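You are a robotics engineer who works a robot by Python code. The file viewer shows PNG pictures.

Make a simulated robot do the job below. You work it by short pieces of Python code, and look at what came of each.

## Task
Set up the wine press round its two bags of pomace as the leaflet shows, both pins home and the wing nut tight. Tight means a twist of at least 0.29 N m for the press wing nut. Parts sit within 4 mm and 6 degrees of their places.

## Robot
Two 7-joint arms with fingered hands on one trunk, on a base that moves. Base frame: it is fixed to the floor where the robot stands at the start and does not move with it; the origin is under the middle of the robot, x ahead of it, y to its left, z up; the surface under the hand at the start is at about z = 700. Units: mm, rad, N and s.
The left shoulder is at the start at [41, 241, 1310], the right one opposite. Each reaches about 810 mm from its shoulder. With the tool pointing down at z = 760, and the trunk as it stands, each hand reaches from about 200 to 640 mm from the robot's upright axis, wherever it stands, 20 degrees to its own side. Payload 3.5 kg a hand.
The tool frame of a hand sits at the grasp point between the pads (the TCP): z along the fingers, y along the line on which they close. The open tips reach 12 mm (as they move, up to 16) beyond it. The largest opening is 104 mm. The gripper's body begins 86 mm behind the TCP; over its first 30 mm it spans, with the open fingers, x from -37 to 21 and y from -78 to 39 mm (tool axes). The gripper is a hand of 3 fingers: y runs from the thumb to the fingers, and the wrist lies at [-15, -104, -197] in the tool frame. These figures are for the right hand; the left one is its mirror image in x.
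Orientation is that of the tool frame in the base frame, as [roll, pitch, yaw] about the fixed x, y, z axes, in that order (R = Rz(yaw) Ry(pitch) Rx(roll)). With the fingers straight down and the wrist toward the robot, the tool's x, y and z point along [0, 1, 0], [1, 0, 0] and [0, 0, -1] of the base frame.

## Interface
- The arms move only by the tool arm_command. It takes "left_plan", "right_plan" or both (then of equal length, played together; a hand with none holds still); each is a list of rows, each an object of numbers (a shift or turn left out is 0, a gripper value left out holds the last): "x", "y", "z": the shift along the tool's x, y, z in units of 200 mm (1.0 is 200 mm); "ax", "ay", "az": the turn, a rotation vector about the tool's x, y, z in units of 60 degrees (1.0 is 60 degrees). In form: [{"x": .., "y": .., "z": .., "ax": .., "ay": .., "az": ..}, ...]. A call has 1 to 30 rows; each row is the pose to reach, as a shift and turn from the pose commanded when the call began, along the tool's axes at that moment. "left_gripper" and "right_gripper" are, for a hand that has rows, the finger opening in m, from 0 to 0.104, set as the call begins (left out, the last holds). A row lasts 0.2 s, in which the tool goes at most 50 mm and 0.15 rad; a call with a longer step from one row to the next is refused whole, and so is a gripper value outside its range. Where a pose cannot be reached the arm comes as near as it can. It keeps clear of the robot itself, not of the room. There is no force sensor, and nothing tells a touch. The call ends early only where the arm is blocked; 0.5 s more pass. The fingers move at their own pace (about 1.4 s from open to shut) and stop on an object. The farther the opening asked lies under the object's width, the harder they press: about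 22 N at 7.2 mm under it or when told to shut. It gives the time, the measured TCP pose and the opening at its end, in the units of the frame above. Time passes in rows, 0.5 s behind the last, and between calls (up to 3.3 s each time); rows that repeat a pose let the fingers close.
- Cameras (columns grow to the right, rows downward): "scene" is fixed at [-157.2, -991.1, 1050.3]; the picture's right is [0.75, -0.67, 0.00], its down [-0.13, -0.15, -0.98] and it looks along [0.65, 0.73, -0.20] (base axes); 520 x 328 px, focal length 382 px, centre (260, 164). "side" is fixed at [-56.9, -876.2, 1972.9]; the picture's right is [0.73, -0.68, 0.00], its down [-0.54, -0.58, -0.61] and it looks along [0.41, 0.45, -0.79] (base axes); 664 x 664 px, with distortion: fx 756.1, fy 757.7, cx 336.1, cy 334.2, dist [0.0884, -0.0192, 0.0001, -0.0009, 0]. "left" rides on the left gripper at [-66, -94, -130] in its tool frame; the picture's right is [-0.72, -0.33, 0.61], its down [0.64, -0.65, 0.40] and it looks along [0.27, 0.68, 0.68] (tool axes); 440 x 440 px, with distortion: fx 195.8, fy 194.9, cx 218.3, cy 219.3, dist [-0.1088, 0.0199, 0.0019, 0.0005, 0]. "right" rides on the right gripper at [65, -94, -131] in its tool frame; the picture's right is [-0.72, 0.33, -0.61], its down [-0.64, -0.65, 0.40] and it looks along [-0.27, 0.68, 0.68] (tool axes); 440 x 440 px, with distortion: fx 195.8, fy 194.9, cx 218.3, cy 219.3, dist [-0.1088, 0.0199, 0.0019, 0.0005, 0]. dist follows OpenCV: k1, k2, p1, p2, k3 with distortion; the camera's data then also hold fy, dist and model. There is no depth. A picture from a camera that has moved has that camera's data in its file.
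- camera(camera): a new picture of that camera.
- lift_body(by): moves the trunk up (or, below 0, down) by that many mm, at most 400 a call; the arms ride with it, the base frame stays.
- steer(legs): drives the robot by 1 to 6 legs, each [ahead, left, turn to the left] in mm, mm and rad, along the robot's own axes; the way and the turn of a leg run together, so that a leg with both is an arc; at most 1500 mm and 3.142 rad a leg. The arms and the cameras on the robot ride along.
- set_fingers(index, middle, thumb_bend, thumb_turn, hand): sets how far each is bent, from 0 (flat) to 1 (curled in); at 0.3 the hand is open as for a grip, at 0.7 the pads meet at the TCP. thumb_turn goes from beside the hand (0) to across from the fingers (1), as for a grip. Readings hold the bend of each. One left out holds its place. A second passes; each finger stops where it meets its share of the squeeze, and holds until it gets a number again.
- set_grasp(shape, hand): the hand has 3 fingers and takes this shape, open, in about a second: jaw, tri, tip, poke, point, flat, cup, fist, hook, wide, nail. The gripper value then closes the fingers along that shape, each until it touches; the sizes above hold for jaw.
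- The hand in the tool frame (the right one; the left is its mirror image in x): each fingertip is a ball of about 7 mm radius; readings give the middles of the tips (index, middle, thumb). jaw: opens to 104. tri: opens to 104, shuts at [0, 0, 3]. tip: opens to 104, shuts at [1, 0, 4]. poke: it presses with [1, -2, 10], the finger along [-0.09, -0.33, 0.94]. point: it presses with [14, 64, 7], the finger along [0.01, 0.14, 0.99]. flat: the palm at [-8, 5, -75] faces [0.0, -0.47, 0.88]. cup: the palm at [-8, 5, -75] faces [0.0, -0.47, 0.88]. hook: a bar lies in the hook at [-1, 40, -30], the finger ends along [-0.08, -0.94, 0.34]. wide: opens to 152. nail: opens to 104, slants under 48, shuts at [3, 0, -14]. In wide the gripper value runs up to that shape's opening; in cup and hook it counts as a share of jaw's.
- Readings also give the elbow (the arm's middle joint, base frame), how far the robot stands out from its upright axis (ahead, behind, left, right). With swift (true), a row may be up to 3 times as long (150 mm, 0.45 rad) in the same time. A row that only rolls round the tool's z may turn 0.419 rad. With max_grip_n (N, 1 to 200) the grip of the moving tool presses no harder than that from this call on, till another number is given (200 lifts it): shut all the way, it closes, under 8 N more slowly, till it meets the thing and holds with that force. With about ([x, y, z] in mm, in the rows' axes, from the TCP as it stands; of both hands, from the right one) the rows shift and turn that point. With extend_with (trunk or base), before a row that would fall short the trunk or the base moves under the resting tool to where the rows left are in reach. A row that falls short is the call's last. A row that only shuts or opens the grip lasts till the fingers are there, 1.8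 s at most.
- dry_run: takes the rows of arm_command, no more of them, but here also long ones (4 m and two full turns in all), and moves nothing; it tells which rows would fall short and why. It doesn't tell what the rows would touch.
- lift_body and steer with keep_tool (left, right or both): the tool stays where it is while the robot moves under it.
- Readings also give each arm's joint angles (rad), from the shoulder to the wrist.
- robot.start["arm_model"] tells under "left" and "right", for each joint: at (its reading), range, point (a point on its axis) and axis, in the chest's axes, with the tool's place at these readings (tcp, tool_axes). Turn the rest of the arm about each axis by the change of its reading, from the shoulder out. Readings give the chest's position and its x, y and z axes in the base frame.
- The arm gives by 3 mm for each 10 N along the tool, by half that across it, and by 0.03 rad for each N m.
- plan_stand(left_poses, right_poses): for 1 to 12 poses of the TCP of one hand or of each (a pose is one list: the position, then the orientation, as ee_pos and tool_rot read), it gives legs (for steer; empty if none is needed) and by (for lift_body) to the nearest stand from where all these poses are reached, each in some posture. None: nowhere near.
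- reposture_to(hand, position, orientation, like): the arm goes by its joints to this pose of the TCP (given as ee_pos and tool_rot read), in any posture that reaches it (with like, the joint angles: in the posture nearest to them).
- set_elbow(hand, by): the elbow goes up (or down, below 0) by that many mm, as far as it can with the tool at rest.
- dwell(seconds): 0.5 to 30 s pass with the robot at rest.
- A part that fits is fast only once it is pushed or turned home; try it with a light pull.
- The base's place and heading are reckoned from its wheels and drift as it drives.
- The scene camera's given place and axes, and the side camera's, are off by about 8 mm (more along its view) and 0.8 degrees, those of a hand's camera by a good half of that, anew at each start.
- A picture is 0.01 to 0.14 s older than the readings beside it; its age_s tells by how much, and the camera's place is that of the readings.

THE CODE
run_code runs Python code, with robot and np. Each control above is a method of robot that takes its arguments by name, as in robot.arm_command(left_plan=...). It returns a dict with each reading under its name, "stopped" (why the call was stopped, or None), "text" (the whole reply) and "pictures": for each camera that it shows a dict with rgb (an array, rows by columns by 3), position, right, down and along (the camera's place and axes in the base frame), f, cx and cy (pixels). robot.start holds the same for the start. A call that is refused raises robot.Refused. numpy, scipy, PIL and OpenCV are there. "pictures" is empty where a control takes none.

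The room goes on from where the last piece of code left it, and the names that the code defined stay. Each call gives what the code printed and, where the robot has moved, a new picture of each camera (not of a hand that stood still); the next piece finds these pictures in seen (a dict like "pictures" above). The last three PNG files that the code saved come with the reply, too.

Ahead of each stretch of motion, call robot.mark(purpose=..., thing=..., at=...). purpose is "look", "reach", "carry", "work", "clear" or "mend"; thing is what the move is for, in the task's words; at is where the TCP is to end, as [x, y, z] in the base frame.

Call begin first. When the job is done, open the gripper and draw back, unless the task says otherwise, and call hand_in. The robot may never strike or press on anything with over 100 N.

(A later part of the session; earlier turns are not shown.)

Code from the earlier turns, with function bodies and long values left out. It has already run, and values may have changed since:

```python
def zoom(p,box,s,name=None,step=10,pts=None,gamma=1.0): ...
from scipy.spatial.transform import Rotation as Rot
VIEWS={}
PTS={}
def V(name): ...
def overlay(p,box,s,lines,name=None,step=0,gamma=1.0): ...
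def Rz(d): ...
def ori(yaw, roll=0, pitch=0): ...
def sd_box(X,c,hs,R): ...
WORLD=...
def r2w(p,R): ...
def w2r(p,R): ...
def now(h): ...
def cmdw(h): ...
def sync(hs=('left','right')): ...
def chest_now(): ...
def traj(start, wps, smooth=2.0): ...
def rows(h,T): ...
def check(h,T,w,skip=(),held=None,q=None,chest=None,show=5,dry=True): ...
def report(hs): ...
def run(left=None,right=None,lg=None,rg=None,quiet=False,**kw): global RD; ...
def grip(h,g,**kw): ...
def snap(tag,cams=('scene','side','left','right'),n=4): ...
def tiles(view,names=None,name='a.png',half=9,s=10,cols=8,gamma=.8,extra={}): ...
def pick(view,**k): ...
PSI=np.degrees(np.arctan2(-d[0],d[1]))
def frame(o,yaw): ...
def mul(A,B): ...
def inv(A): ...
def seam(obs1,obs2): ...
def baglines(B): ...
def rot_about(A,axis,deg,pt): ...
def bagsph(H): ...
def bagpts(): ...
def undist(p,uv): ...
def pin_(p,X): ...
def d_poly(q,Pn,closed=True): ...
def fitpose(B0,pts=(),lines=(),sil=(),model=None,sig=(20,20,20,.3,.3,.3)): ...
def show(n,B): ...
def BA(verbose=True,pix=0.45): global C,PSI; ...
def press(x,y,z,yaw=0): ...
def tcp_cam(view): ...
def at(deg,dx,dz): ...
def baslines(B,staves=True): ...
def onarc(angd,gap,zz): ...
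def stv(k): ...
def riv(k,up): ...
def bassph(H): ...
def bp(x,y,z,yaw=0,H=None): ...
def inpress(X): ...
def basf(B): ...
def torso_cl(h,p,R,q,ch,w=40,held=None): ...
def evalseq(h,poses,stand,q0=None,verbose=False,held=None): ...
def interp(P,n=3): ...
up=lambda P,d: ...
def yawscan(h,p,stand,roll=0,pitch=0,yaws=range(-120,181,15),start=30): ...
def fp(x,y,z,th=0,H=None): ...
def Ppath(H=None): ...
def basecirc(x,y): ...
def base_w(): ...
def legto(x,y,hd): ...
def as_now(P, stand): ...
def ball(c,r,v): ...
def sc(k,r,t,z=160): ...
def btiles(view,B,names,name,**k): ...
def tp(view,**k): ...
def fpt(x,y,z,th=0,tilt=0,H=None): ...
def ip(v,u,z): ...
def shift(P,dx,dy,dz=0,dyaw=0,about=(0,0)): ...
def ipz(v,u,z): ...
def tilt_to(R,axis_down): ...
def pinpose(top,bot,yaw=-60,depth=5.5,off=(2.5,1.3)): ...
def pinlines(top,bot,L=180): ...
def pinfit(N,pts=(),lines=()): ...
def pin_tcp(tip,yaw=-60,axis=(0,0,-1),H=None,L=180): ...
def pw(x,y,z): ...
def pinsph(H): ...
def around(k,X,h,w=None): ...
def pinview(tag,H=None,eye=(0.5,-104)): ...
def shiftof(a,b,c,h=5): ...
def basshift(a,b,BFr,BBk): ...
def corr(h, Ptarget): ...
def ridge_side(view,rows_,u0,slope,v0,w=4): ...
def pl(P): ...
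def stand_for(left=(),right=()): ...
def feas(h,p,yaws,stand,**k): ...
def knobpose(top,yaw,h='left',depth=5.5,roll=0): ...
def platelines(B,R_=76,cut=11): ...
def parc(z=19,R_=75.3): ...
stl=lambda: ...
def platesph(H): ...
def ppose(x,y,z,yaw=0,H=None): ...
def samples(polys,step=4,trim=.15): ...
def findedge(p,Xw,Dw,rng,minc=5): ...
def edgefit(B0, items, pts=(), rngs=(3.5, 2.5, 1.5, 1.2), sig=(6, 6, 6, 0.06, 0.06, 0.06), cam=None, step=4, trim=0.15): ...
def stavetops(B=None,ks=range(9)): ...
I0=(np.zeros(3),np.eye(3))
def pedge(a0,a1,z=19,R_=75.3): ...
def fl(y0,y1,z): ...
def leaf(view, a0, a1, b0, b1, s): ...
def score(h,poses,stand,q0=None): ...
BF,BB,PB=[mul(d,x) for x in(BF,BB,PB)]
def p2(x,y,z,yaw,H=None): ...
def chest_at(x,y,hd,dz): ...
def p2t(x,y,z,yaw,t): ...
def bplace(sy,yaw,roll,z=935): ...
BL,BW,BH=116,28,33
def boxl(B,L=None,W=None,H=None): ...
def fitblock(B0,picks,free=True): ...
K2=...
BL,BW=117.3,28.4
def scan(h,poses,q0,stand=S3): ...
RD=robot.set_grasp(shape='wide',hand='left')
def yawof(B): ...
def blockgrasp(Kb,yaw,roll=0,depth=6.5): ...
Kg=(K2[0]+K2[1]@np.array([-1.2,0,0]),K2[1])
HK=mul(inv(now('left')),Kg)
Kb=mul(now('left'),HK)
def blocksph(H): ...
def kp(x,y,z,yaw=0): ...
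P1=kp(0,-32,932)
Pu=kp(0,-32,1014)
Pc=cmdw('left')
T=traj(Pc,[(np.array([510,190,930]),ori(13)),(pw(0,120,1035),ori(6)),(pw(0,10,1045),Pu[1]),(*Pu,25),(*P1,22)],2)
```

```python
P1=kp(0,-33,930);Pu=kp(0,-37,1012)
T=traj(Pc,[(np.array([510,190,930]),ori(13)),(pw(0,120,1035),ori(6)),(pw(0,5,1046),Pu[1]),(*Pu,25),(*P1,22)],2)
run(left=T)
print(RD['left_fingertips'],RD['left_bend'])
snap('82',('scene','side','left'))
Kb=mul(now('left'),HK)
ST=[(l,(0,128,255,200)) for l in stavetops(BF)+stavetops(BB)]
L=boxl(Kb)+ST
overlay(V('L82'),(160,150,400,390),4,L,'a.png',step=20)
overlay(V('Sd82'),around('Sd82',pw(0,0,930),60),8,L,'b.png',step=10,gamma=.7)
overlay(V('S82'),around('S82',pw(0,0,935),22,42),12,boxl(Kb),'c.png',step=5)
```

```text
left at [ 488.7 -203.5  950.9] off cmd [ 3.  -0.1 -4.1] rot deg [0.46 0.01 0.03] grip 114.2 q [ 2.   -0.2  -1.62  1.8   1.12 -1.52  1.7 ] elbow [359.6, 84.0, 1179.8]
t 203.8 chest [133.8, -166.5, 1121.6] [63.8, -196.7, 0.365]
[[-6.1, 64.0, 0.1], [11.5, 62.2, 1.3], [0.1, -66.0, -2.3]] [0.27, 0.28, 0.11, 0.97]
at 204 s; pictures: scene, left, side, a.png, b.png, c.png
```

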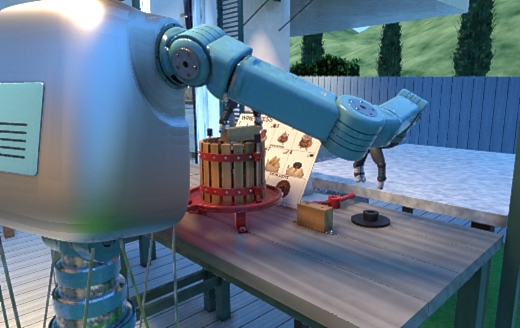

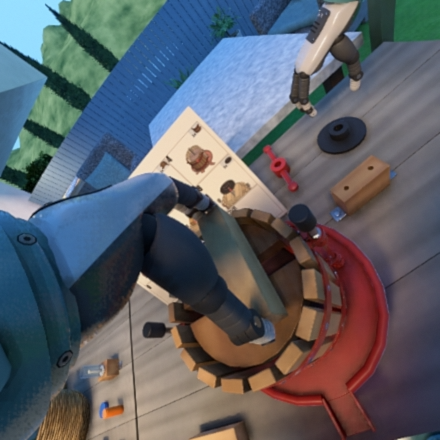

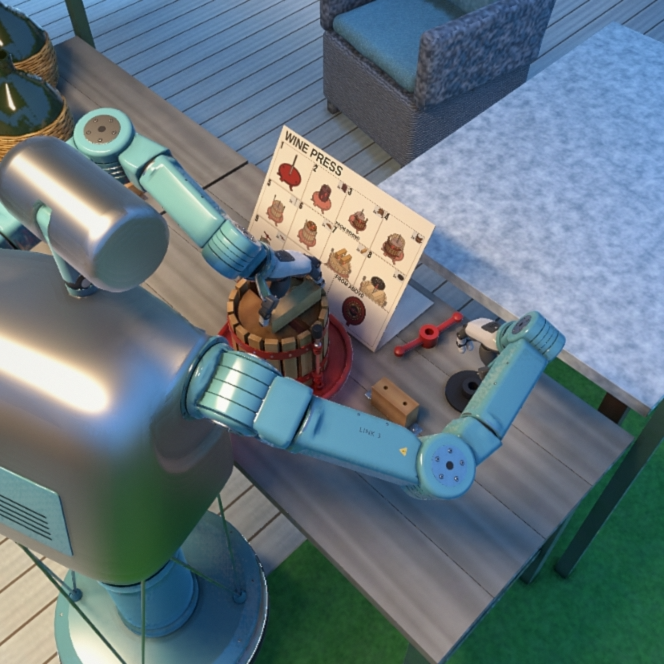

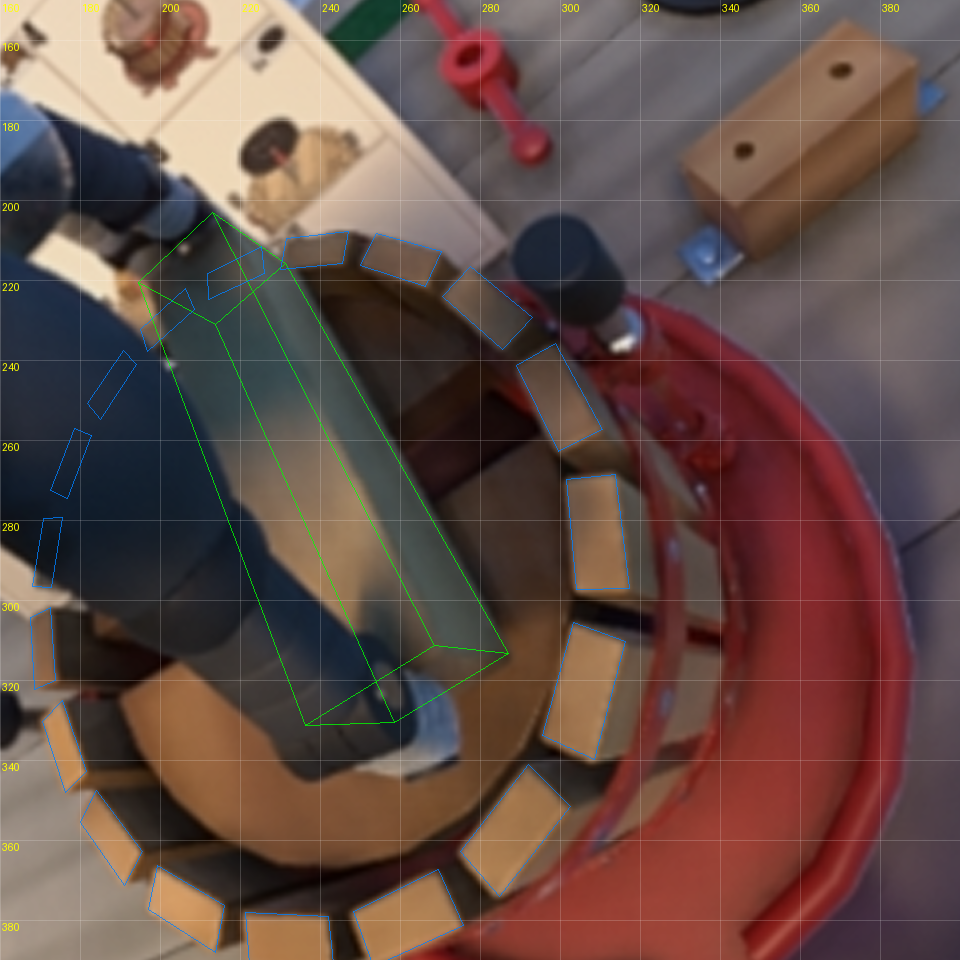

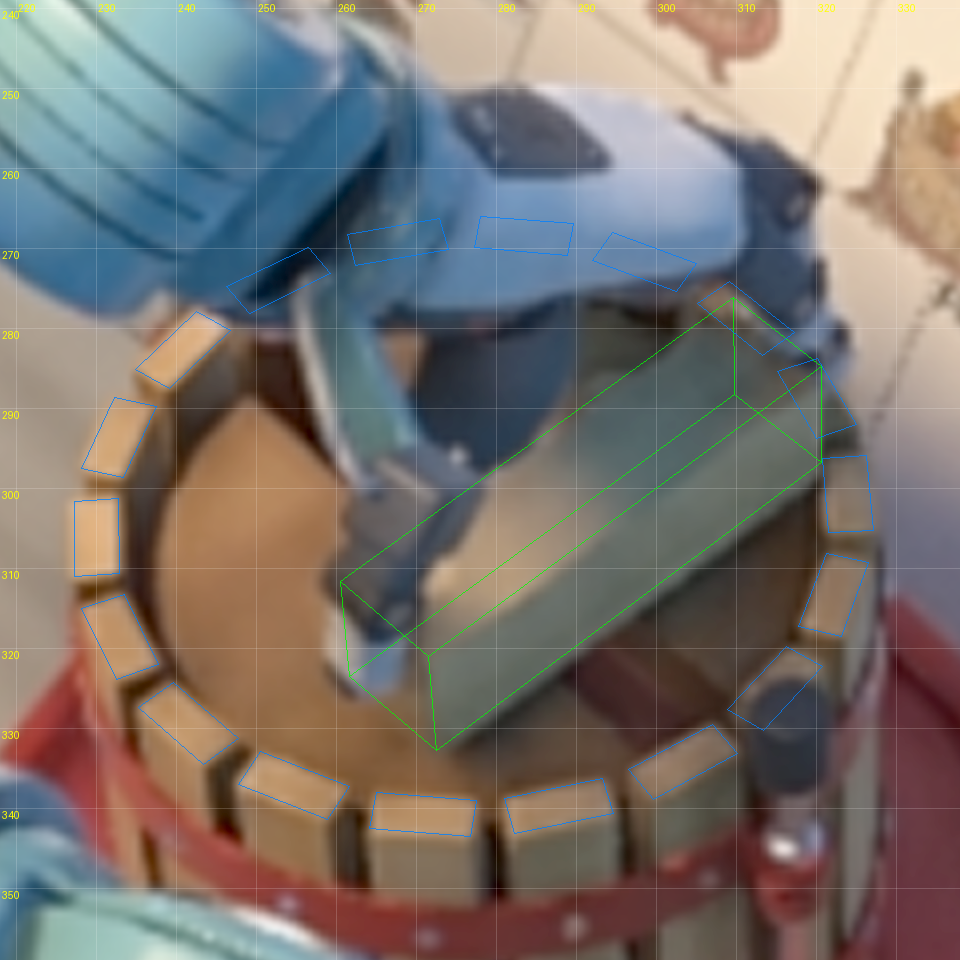

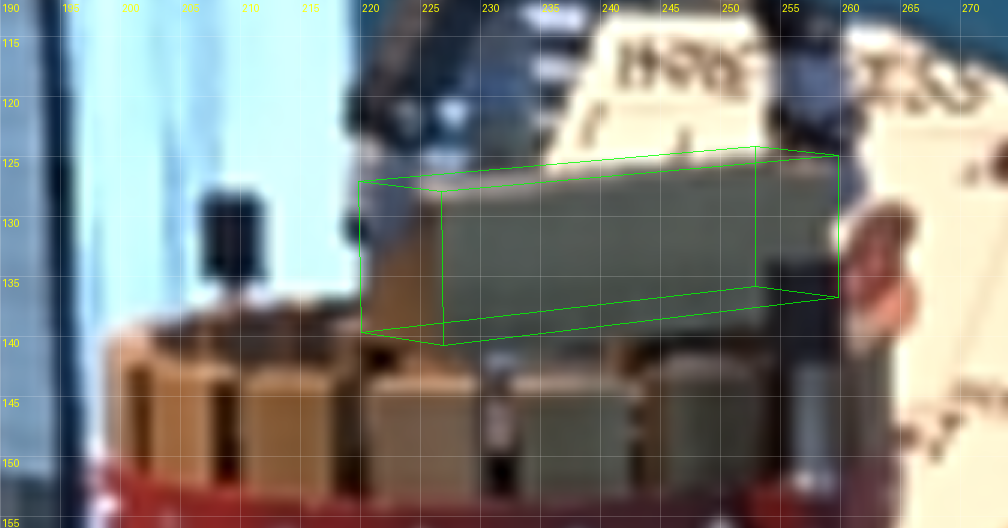

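```python
def E(a,b): return np.array([[a[0]*BL/2,a[1]*BW/2,a[2]*BH],[b[0]*BL/2,b[1]*BW/2,b[2]*BH]],float)
def pr(B): print(inpress(B[0]).round(1),Rot.from_matrix(Rz(-PSI)@B[1]).as_euler('xyz',degrees=True).round(1))
edgefit(I0,[('L82',stavetops(BF,range(9))+stavetops(BB,range(0,3)))],cam='L82',sig=(3,3,3,.01,.01,.01))
pr(Kb)
Kf=edgefit(Kb,[('L82',[E((-1,-1,0),(1,-1,0)),E((-1,-1,0),(-1,0,0)),E((-1,-1,0),(-1,-1,1))]),('Sd82',[E((-1,-1,0),(1,-1,0)),E((-1,-1,0),(-1,-1,1)),E((1,-1,0),(1,-1,1)),E((-1,-1,1),(0,-1,1)),E((0,1,1),(1,1,1))])],sig=(3,3,3,.03,.02,.03),rngs=(2,1.5,1.2))
pr(Kf); pr(mul(cmdw('left'),HK))
overlay(V('Sd82'),(250,265,330,345),12,boxl(Kf),'b.png',step=10,gamma=.6)
```

```text
edgefit n 96 med 0.29 x [ 0.3 -0.6 -0.4] [0.1  0.37 0.12]
[  3.  -32.9 925.9] [0.5 0.  0. ]
edgefit n 75 med 0.11 x [-1.4 -1.9 -0.6] [-0.63  0.02 -0.28]
[  1.5 -34.8 925.3] [-0.2  0.  -0.2]
[  0. -33. 930.] [-0.  0.  0.]
at 204 s; pictures: b.png
```

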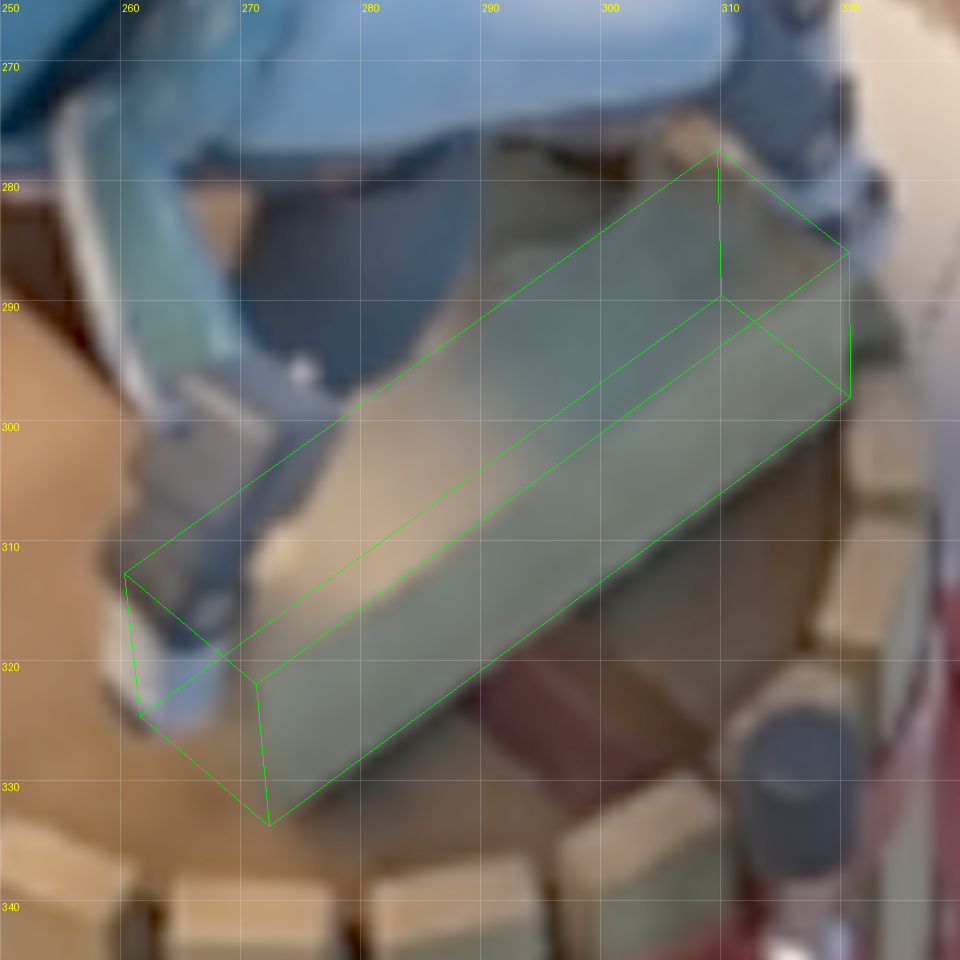

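```python
HK=mul(inv(cmdw('left')),Kf)
P1=kp(0,-28.7,917);P2=kp(0,-28.7,905.5)
T=traj(cmdw('left'),[(*P1,8),(*P2,5)],1)
check('left',T,116,skip=('bagF','bagB','blk2'),held=blocksph(HK),show=6,dry=False)
run(left=T)
snap('83',('scene','side','left'))
Kb=mul(cmdw('left'),HK)
edgefit(I0,[('L83',stavetops(BF,range(9))+stavetops(BB,range(0,3)))],cam='L83',sig=(3,3,3,.01,.01,.01))
Kf=edgefit(Kb,[('L83',[E((-1,-1,0),(1,-1,0)),E((-1,-1,0),(-1,0,0)),E((-1,-1,0),(-1,-1,1))]),('Sd83',[E((-1,-1,0),(.6,-1,0)),E((-1,-1,0.3),(-1,-1,1)),E((1,-1,0.6),(1,-1,1)),E((-1,-1,1),(0,-1,1)),E((0,1,1),(1,1,1))])],sig=(3,3,3,.03,.02,.03),rngs=(2,1.5,1.2))
pr(Kf)
overlay(V('L83'),(160,170,360,370),5,boxl(Kf),'a.png',step=20,gamma=.6)
overlay(V('Sd83'),(250,265,330,345),12,boxl(Kf),'b.png',step=10,gamma=.6)
overlay(V('S83'),around('S83',pw(0,0,935),22,42),12,boxl(Kf),'c.png',step=5)
```

```text
left 5 rows; ik err 0.0 margin 0.21 q [ 2.01 -0.19 -1.67  1.84  1.11 -1.48  1.75] [('fingers-basB', 5, 4), ('held-spindle', 6, 4), ('held-basB', 6, 0), ('fingers-basR', 9, 4), ('held-basR', 11, 1), ('hand-spindle', 14, 4)]
left at [ 486.1 -201.1  932.7] off cmd [ 2.1 -3.6 -2.5] rot deg [ 0.23 -0.19  0.35] grip 113.4 q [ 1.92 -0.19 -1.62  1.82  1.05 -1.56  1.71] elbow [368.1, 88.3, 1156.6]
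t 205.0 chest [133.8, -166.3, 1121.3] [63.8, -196.7, 0.365]
edgefit n 96 med 0.22 x [ 0.7 -1.5  0.9] [ 0.09  0.26 -0.04]
edgefit n 63 med 0.22 x [  2.6   6.8 -12.8] [-0.2   0.65  1.82]
[  2.8 -22.  892.7] [-0.2  0.7  1.8]
at 205 s; pictures: scene, left, side, a.png, b.png, c.png
```

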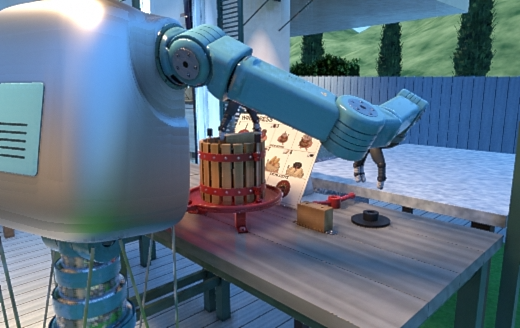

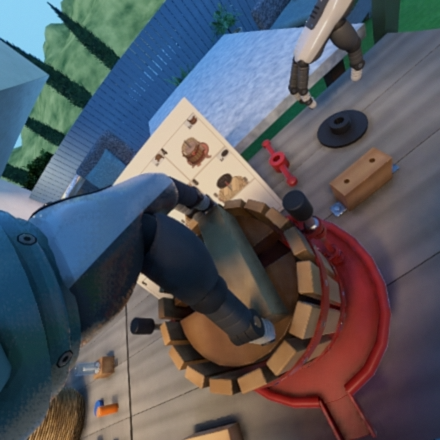

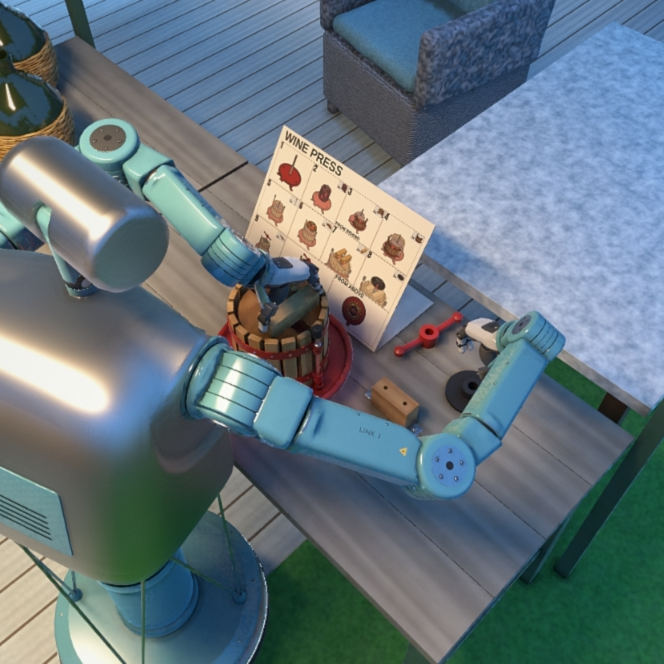

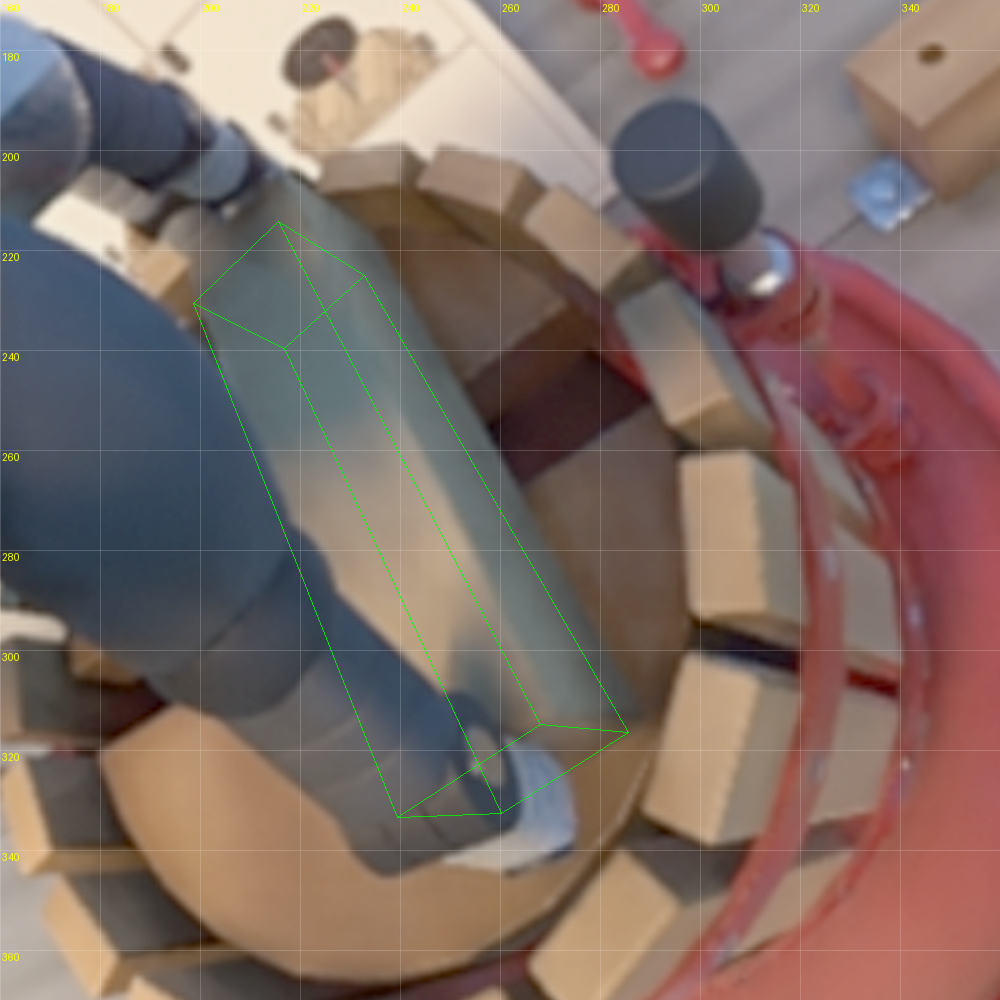

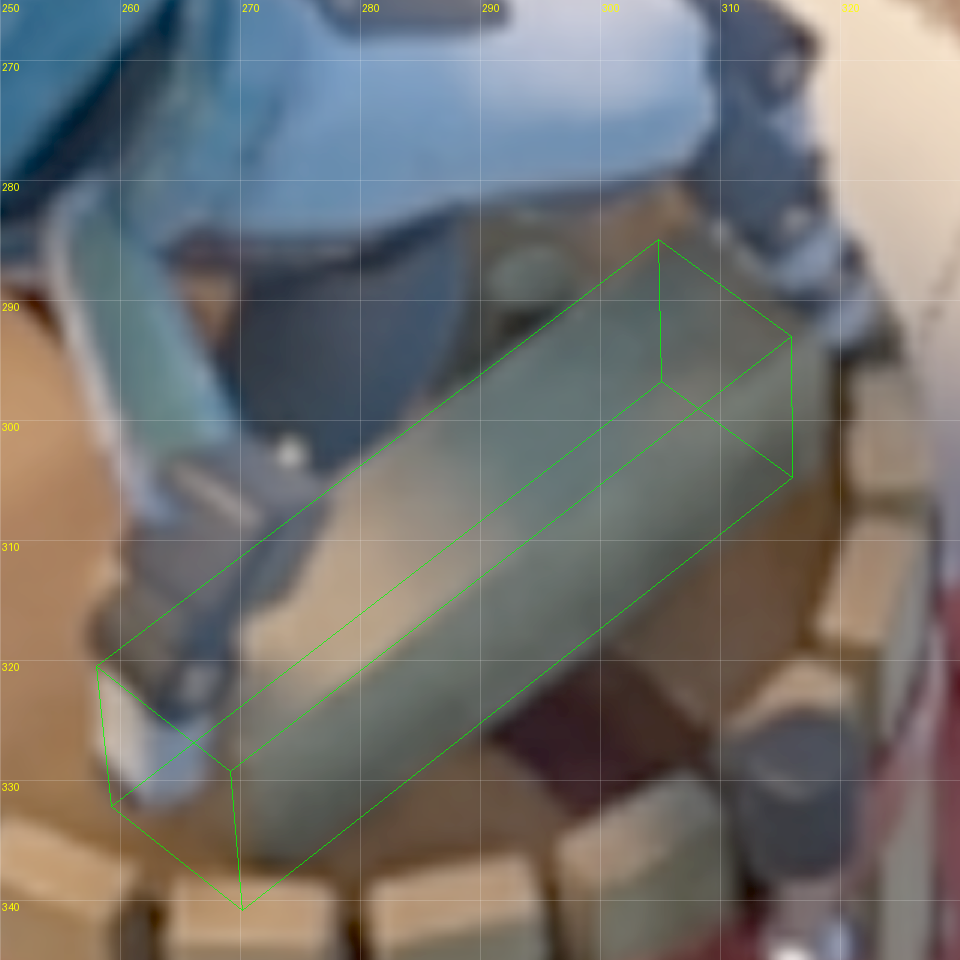

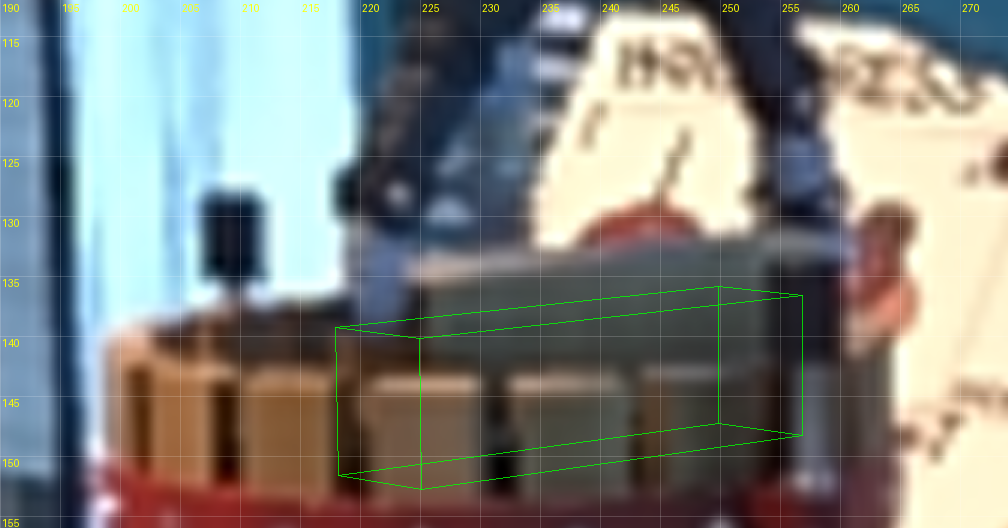

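```python
print(VIEWS['L82']['tp'],VIEWS['L83']['tp'],w2r(*cmdw('left'))[0])
zoom(V('L83'),(185,190,305,330),7,step=10,gamma=.6).save('a.png')
overlay(V('Sd83'),(250,270,330,345),12,boxl(Kb),'b.png',step=5,gamma=.6)
overlay(V('S83'),(210,95,270,150),16,boxl(Kb),'c.png',step=5,gamma=.6)
```

```text
[ 482.7 -202.2  950.9] [ 480.1 -199.8  932.7] [ 477.969 -196.175  935.234]
at 205 s; pictures: a.png, b.png, c.png
```

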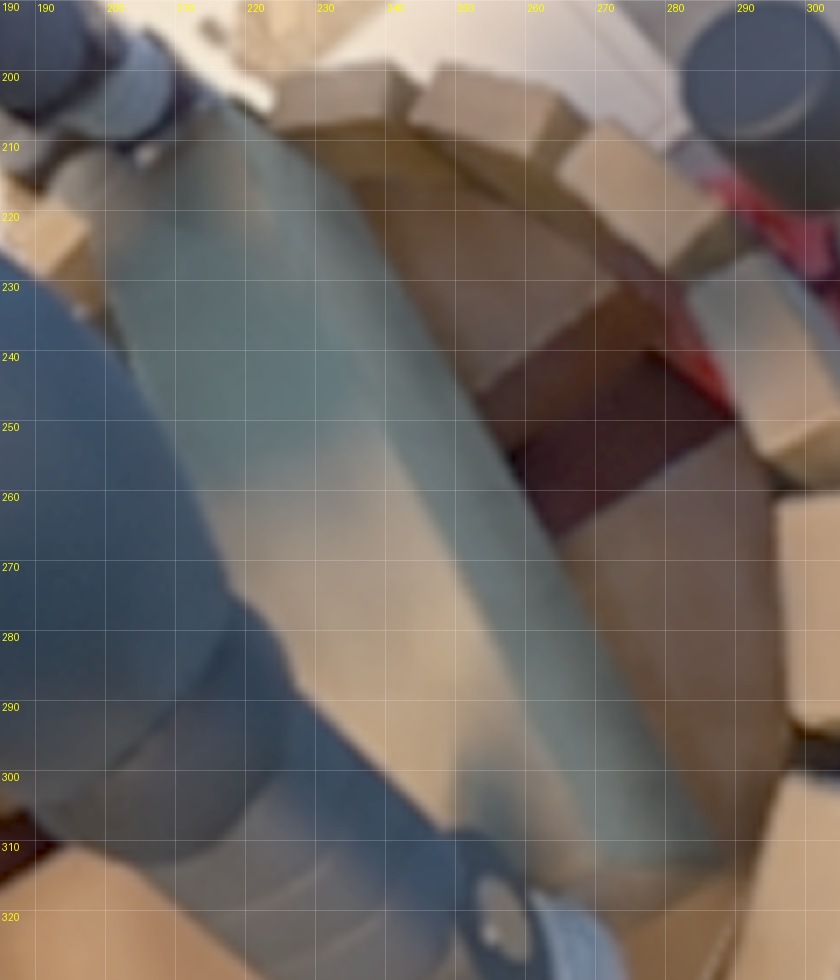

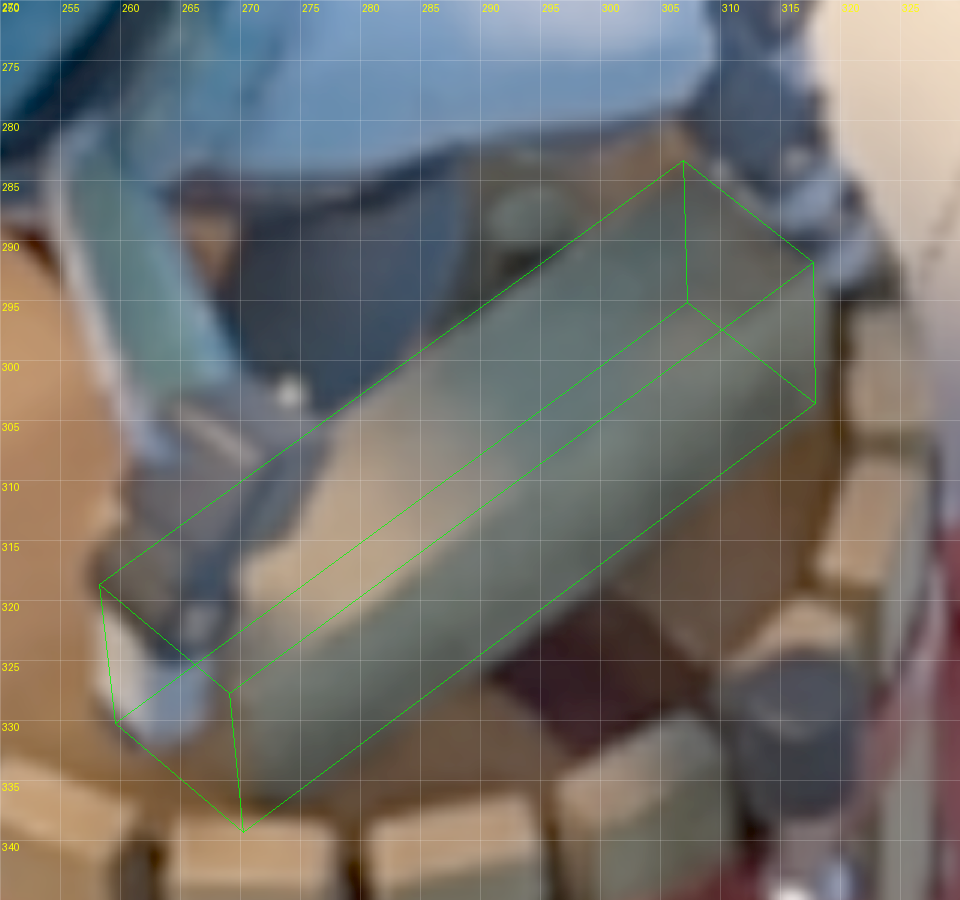

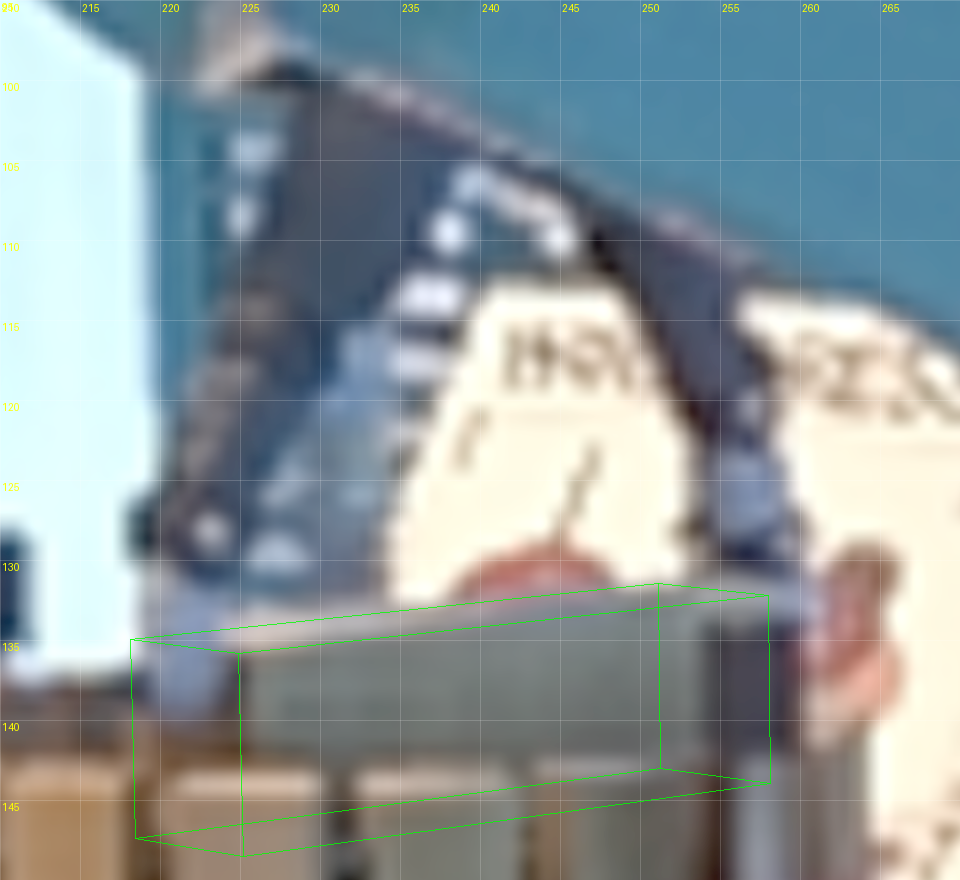

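```python
def cn(a): return np.array([a[0]*BL/2,a[1]*BW/2,a[2]*BH])
Kf=fitpose(Kb,pts=[('L83',cn((1,-1,0)),(234.3,215.8)),('L83',cn((-1,-1,0)),(288.3,313.6)),('L83',cn((-1,-1,1)),(270.8,313.6)),('Sd83',cn((1,-1,0)),(319.3,303.3)),('Sd83',cn((-1,-1,1)),(270.2,327.7)),('S83',cn((-1,-1,1)),(226,134.5))],
 lines=[('L83',E((-1,-1,0),(1,-1,0)),[(254,251),(264,268)]),('L83',E((-1,-1,1),(1,-1,1)),[(240,252),(255,281)]),('Sd83',E((-1,-1,0),(1,-1,0)),[(292,324.3),(301,318.3)]),('Sd83',E((-1,1,1),(1,1,1)),[(292,294.7)]),('Sd83',E((1,-1,0),(1,-1,1)),[(319.3,296)]),('S83',E((-1,-1,1),(1,-1,1)),[(240,133.4),(252,132.2)])],sig=(5,5,5,.03,.03,.05))
pr(Kf)
overlay(V('L83'),(185,190,305,330),7,boxl(Kf),'a.png',gamma=.6)
overlay(V('Sd83'),(250,270,330,345),12,boxl(Kf),'b.png',gamma=.6)
```

```text
res [-0.5 -0.6  0.9  0.8 -0.3 -0.6  0.2  0.5  0.3  0.3 -0.2  0.6  0.1  0.5 -0.1  0.4 -0.   0.5 -0.6 -0.1 -0.2 -0.1]
[  0.5 -32.1 907.6] [-0.1 -0.  -0.2]
at 205 s; pictures: a.png, b.png
```

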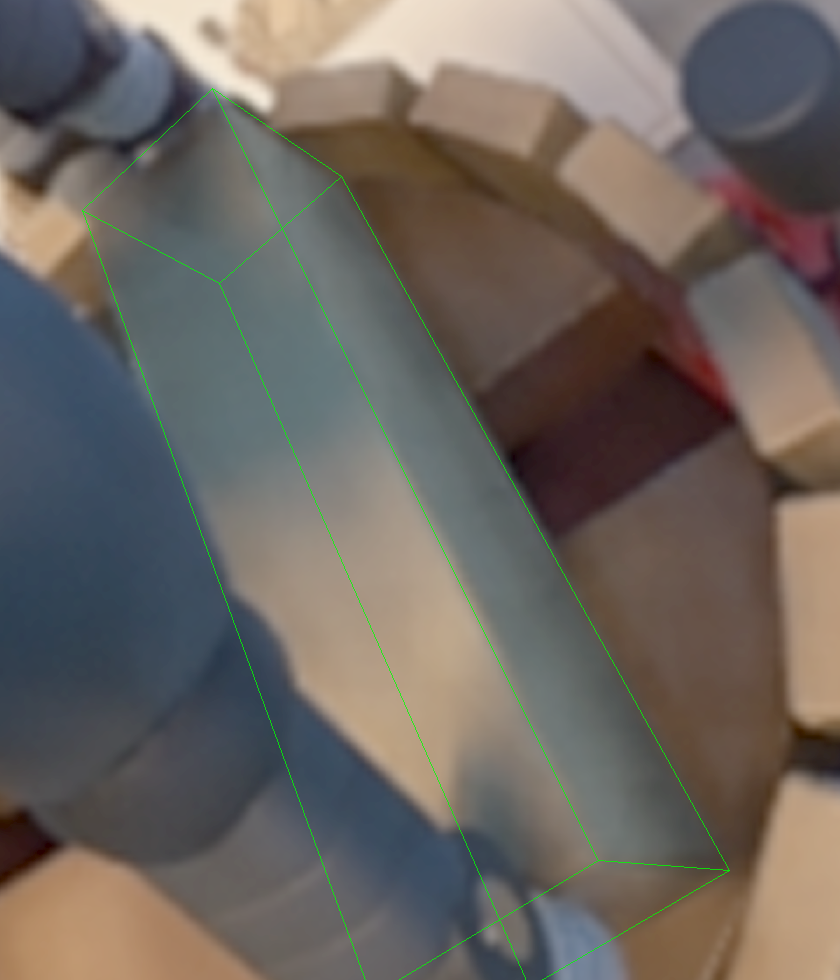

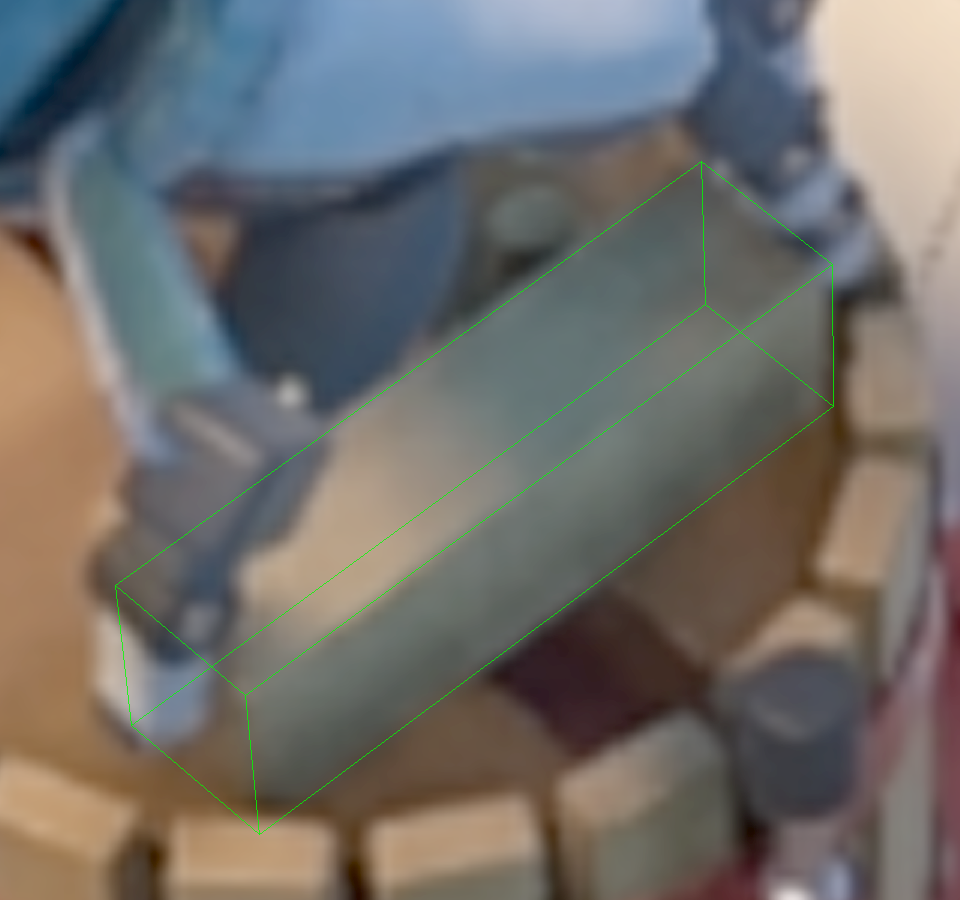

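```python
HK=mul(inv(cmdw('left')),Kf)
T=[kp(0.2,-29.5,908.2),kp(0,-28.5,907.6),kp(0,-28.5,905.2)]
run(left=T)
snap('84',('scene','side','left'))
Kb=mul(cmdw('left'),HK)
edgefit(I0,[('L84',stavetops(BF,range(9))+stavetops(BB,range(0,3)))],cam='L84',sig=(3,3,3,.01,.01,.01))
overlay(V('L84'),(185,190,305,330),7,boxl(Kb),'a.png',step=10,gamma=.6)
overlay(V('Sd84'),(250,270,330,345),12,boxl(Kb),'b.png',step=5,gamma=.6)
overlay(V('S84'),(210,115,270,150),16,boxl(Kb),'c.png',step=5,gamma=.6)
```

```text
left at [ 485.  -196.1  931.8] off cmd [ 1.6 -2.1 -1.1] rot deg [ 0.04 -0.36 -0.04] grip 113.4 q [ 1.92 -0.18 -1.62  1.84  1.04 -1.56  1.72] elbow [367.2, 90.2, 1154.9]
t 205.9 chest [133.7, -166.6, 1121.3] [63.8, -196.7, 0.365]
edgefit n 95 med 0.21 x [ 0.6 -1.8 -0.8] [0.09 0.07 0.02]
at 206 s; pictures: scene, left, side, a.png, b.png, c.png
```

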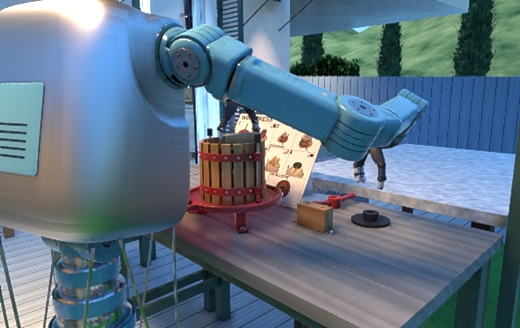

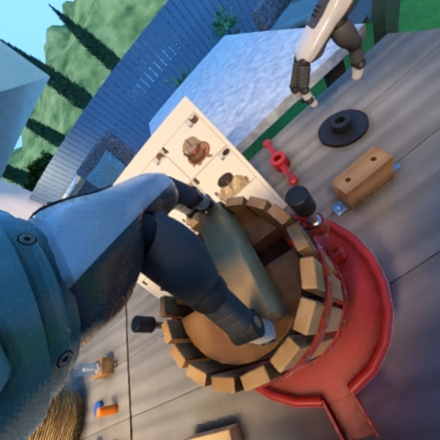

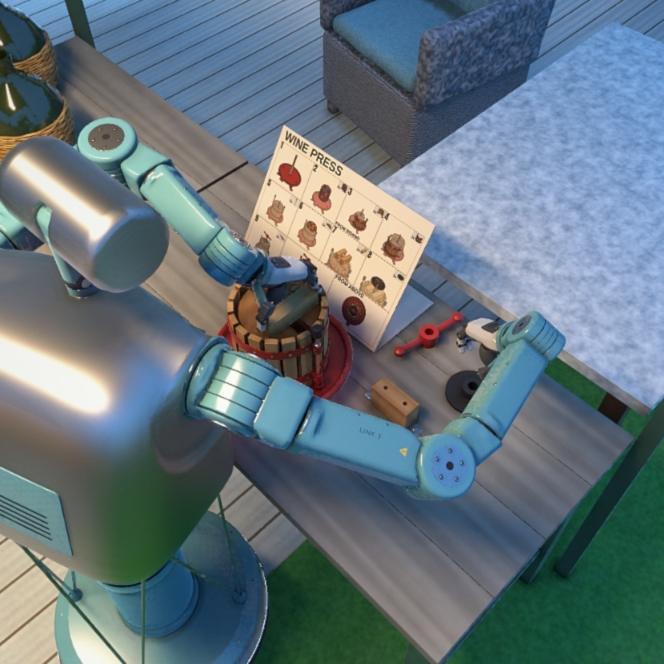

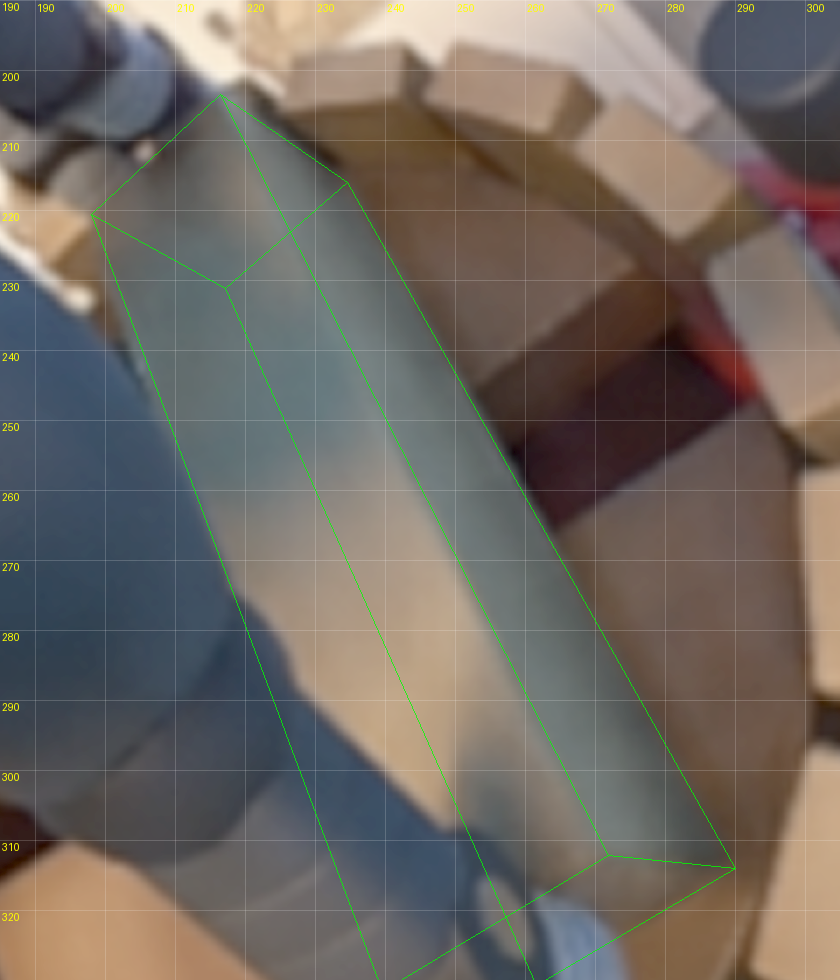

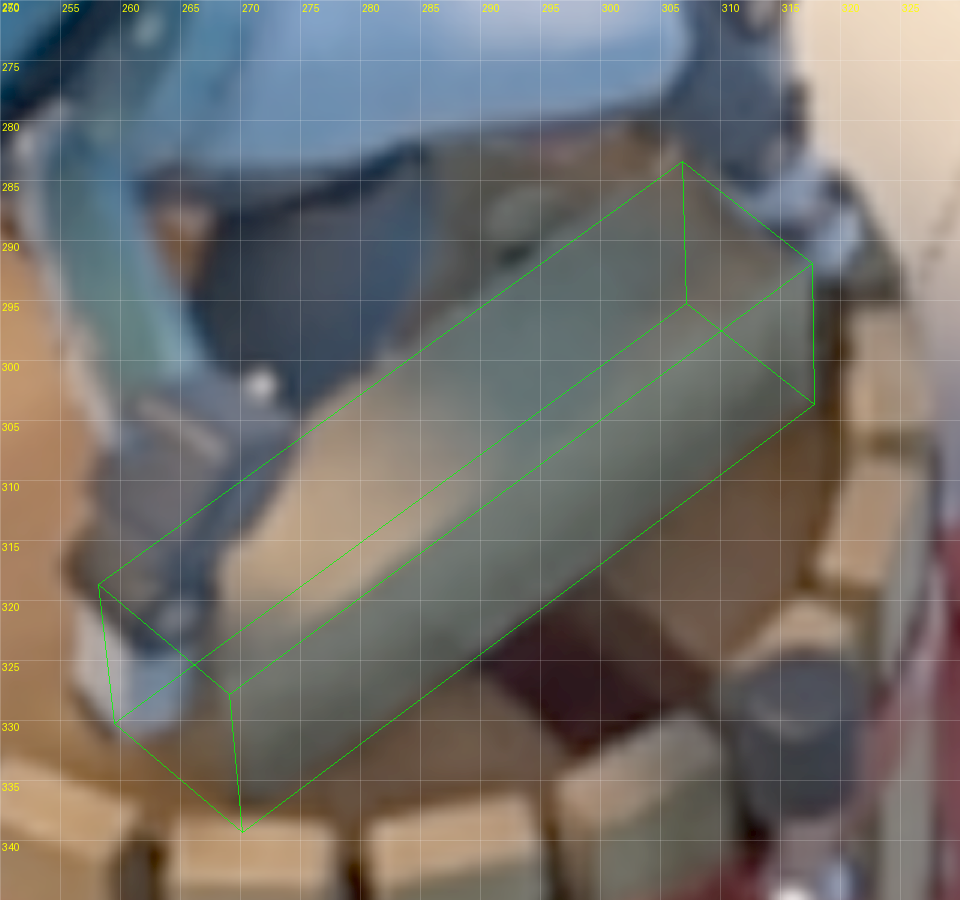

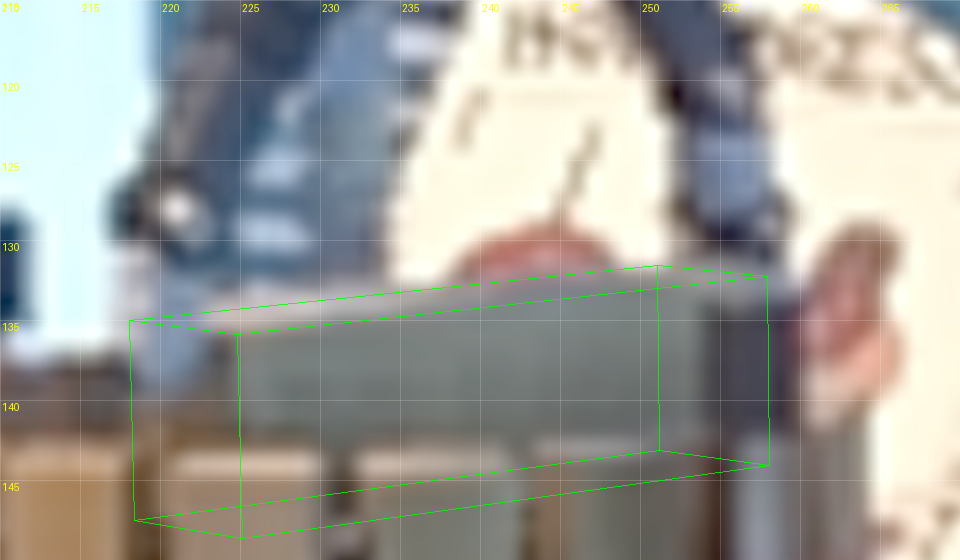

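```python
KA=press(-0.3,-27.8,907)
c4=np.array([PTS[k] for k in ('b1fl','b1fr','b1nr','b1nl')]); K1=frame((*c4.mean(0)[:2],701.3),89.9)
overlay(V('R77'),around('R77',K1[0]+[0,0,16],25,35),10,boxl(K1),'a.png',step=10)
overlay(V('L82'),(180,400,260,440),10,boxl(K1),'b.png',step=10)
WORLD.pop('blk2',None)
WORLD['blkA']=lambda X:sd_box(X,KA[0]+[0,0,BH/2],[BL/2,BW/2,BH/2],KA[1])
G=blockgrasp(K1,-90.1,-6); G=(G[0]+[0,0,1.0],G[1])
Pc=cmdw('left')
T=[Pc,Pc]+traj(Pc,[(Pc[0]+[0,0,14],Pc[1],10),(Pc[0]+[0,0,50],Pc[1],25),(pw(-10,70,1000),ori(-8)),(pw(-90,200,960),ori(-50)),(G[0]+[0,0,90],G[1]),(G[0]+[0,0,25],G[1],25),(*G,12)],1.5)
check('left',T,132,skip=('bagF','bagB'),show=8)
```

```text
left 24 rows; ik err 0.0 margin 0.13 q [ 1.16  0.94 -1.48  1.94  1.72 -1.06 -1.11] [('fingers-basB', 1, 0), ('fingers-blkA', 2, 0), ('fingers-basR', 3, 0), ('fingers-blk1', 5, 23), ('hand-spindle', 12, 0), ('fingers-table', 16, 23), ('fingers-spindle', 19, 0), ('fingers-pinL', 20, 11)]
dry: every row is in reach
left fingertips at the last pose, as now bent (base frame): [[320.0, 17.0, 725.0], [337.0, 19.0, 722.0], [328.0, 148.0, 727.0]]
at 206 s; pictures: scene, side, a.png, b.png
```

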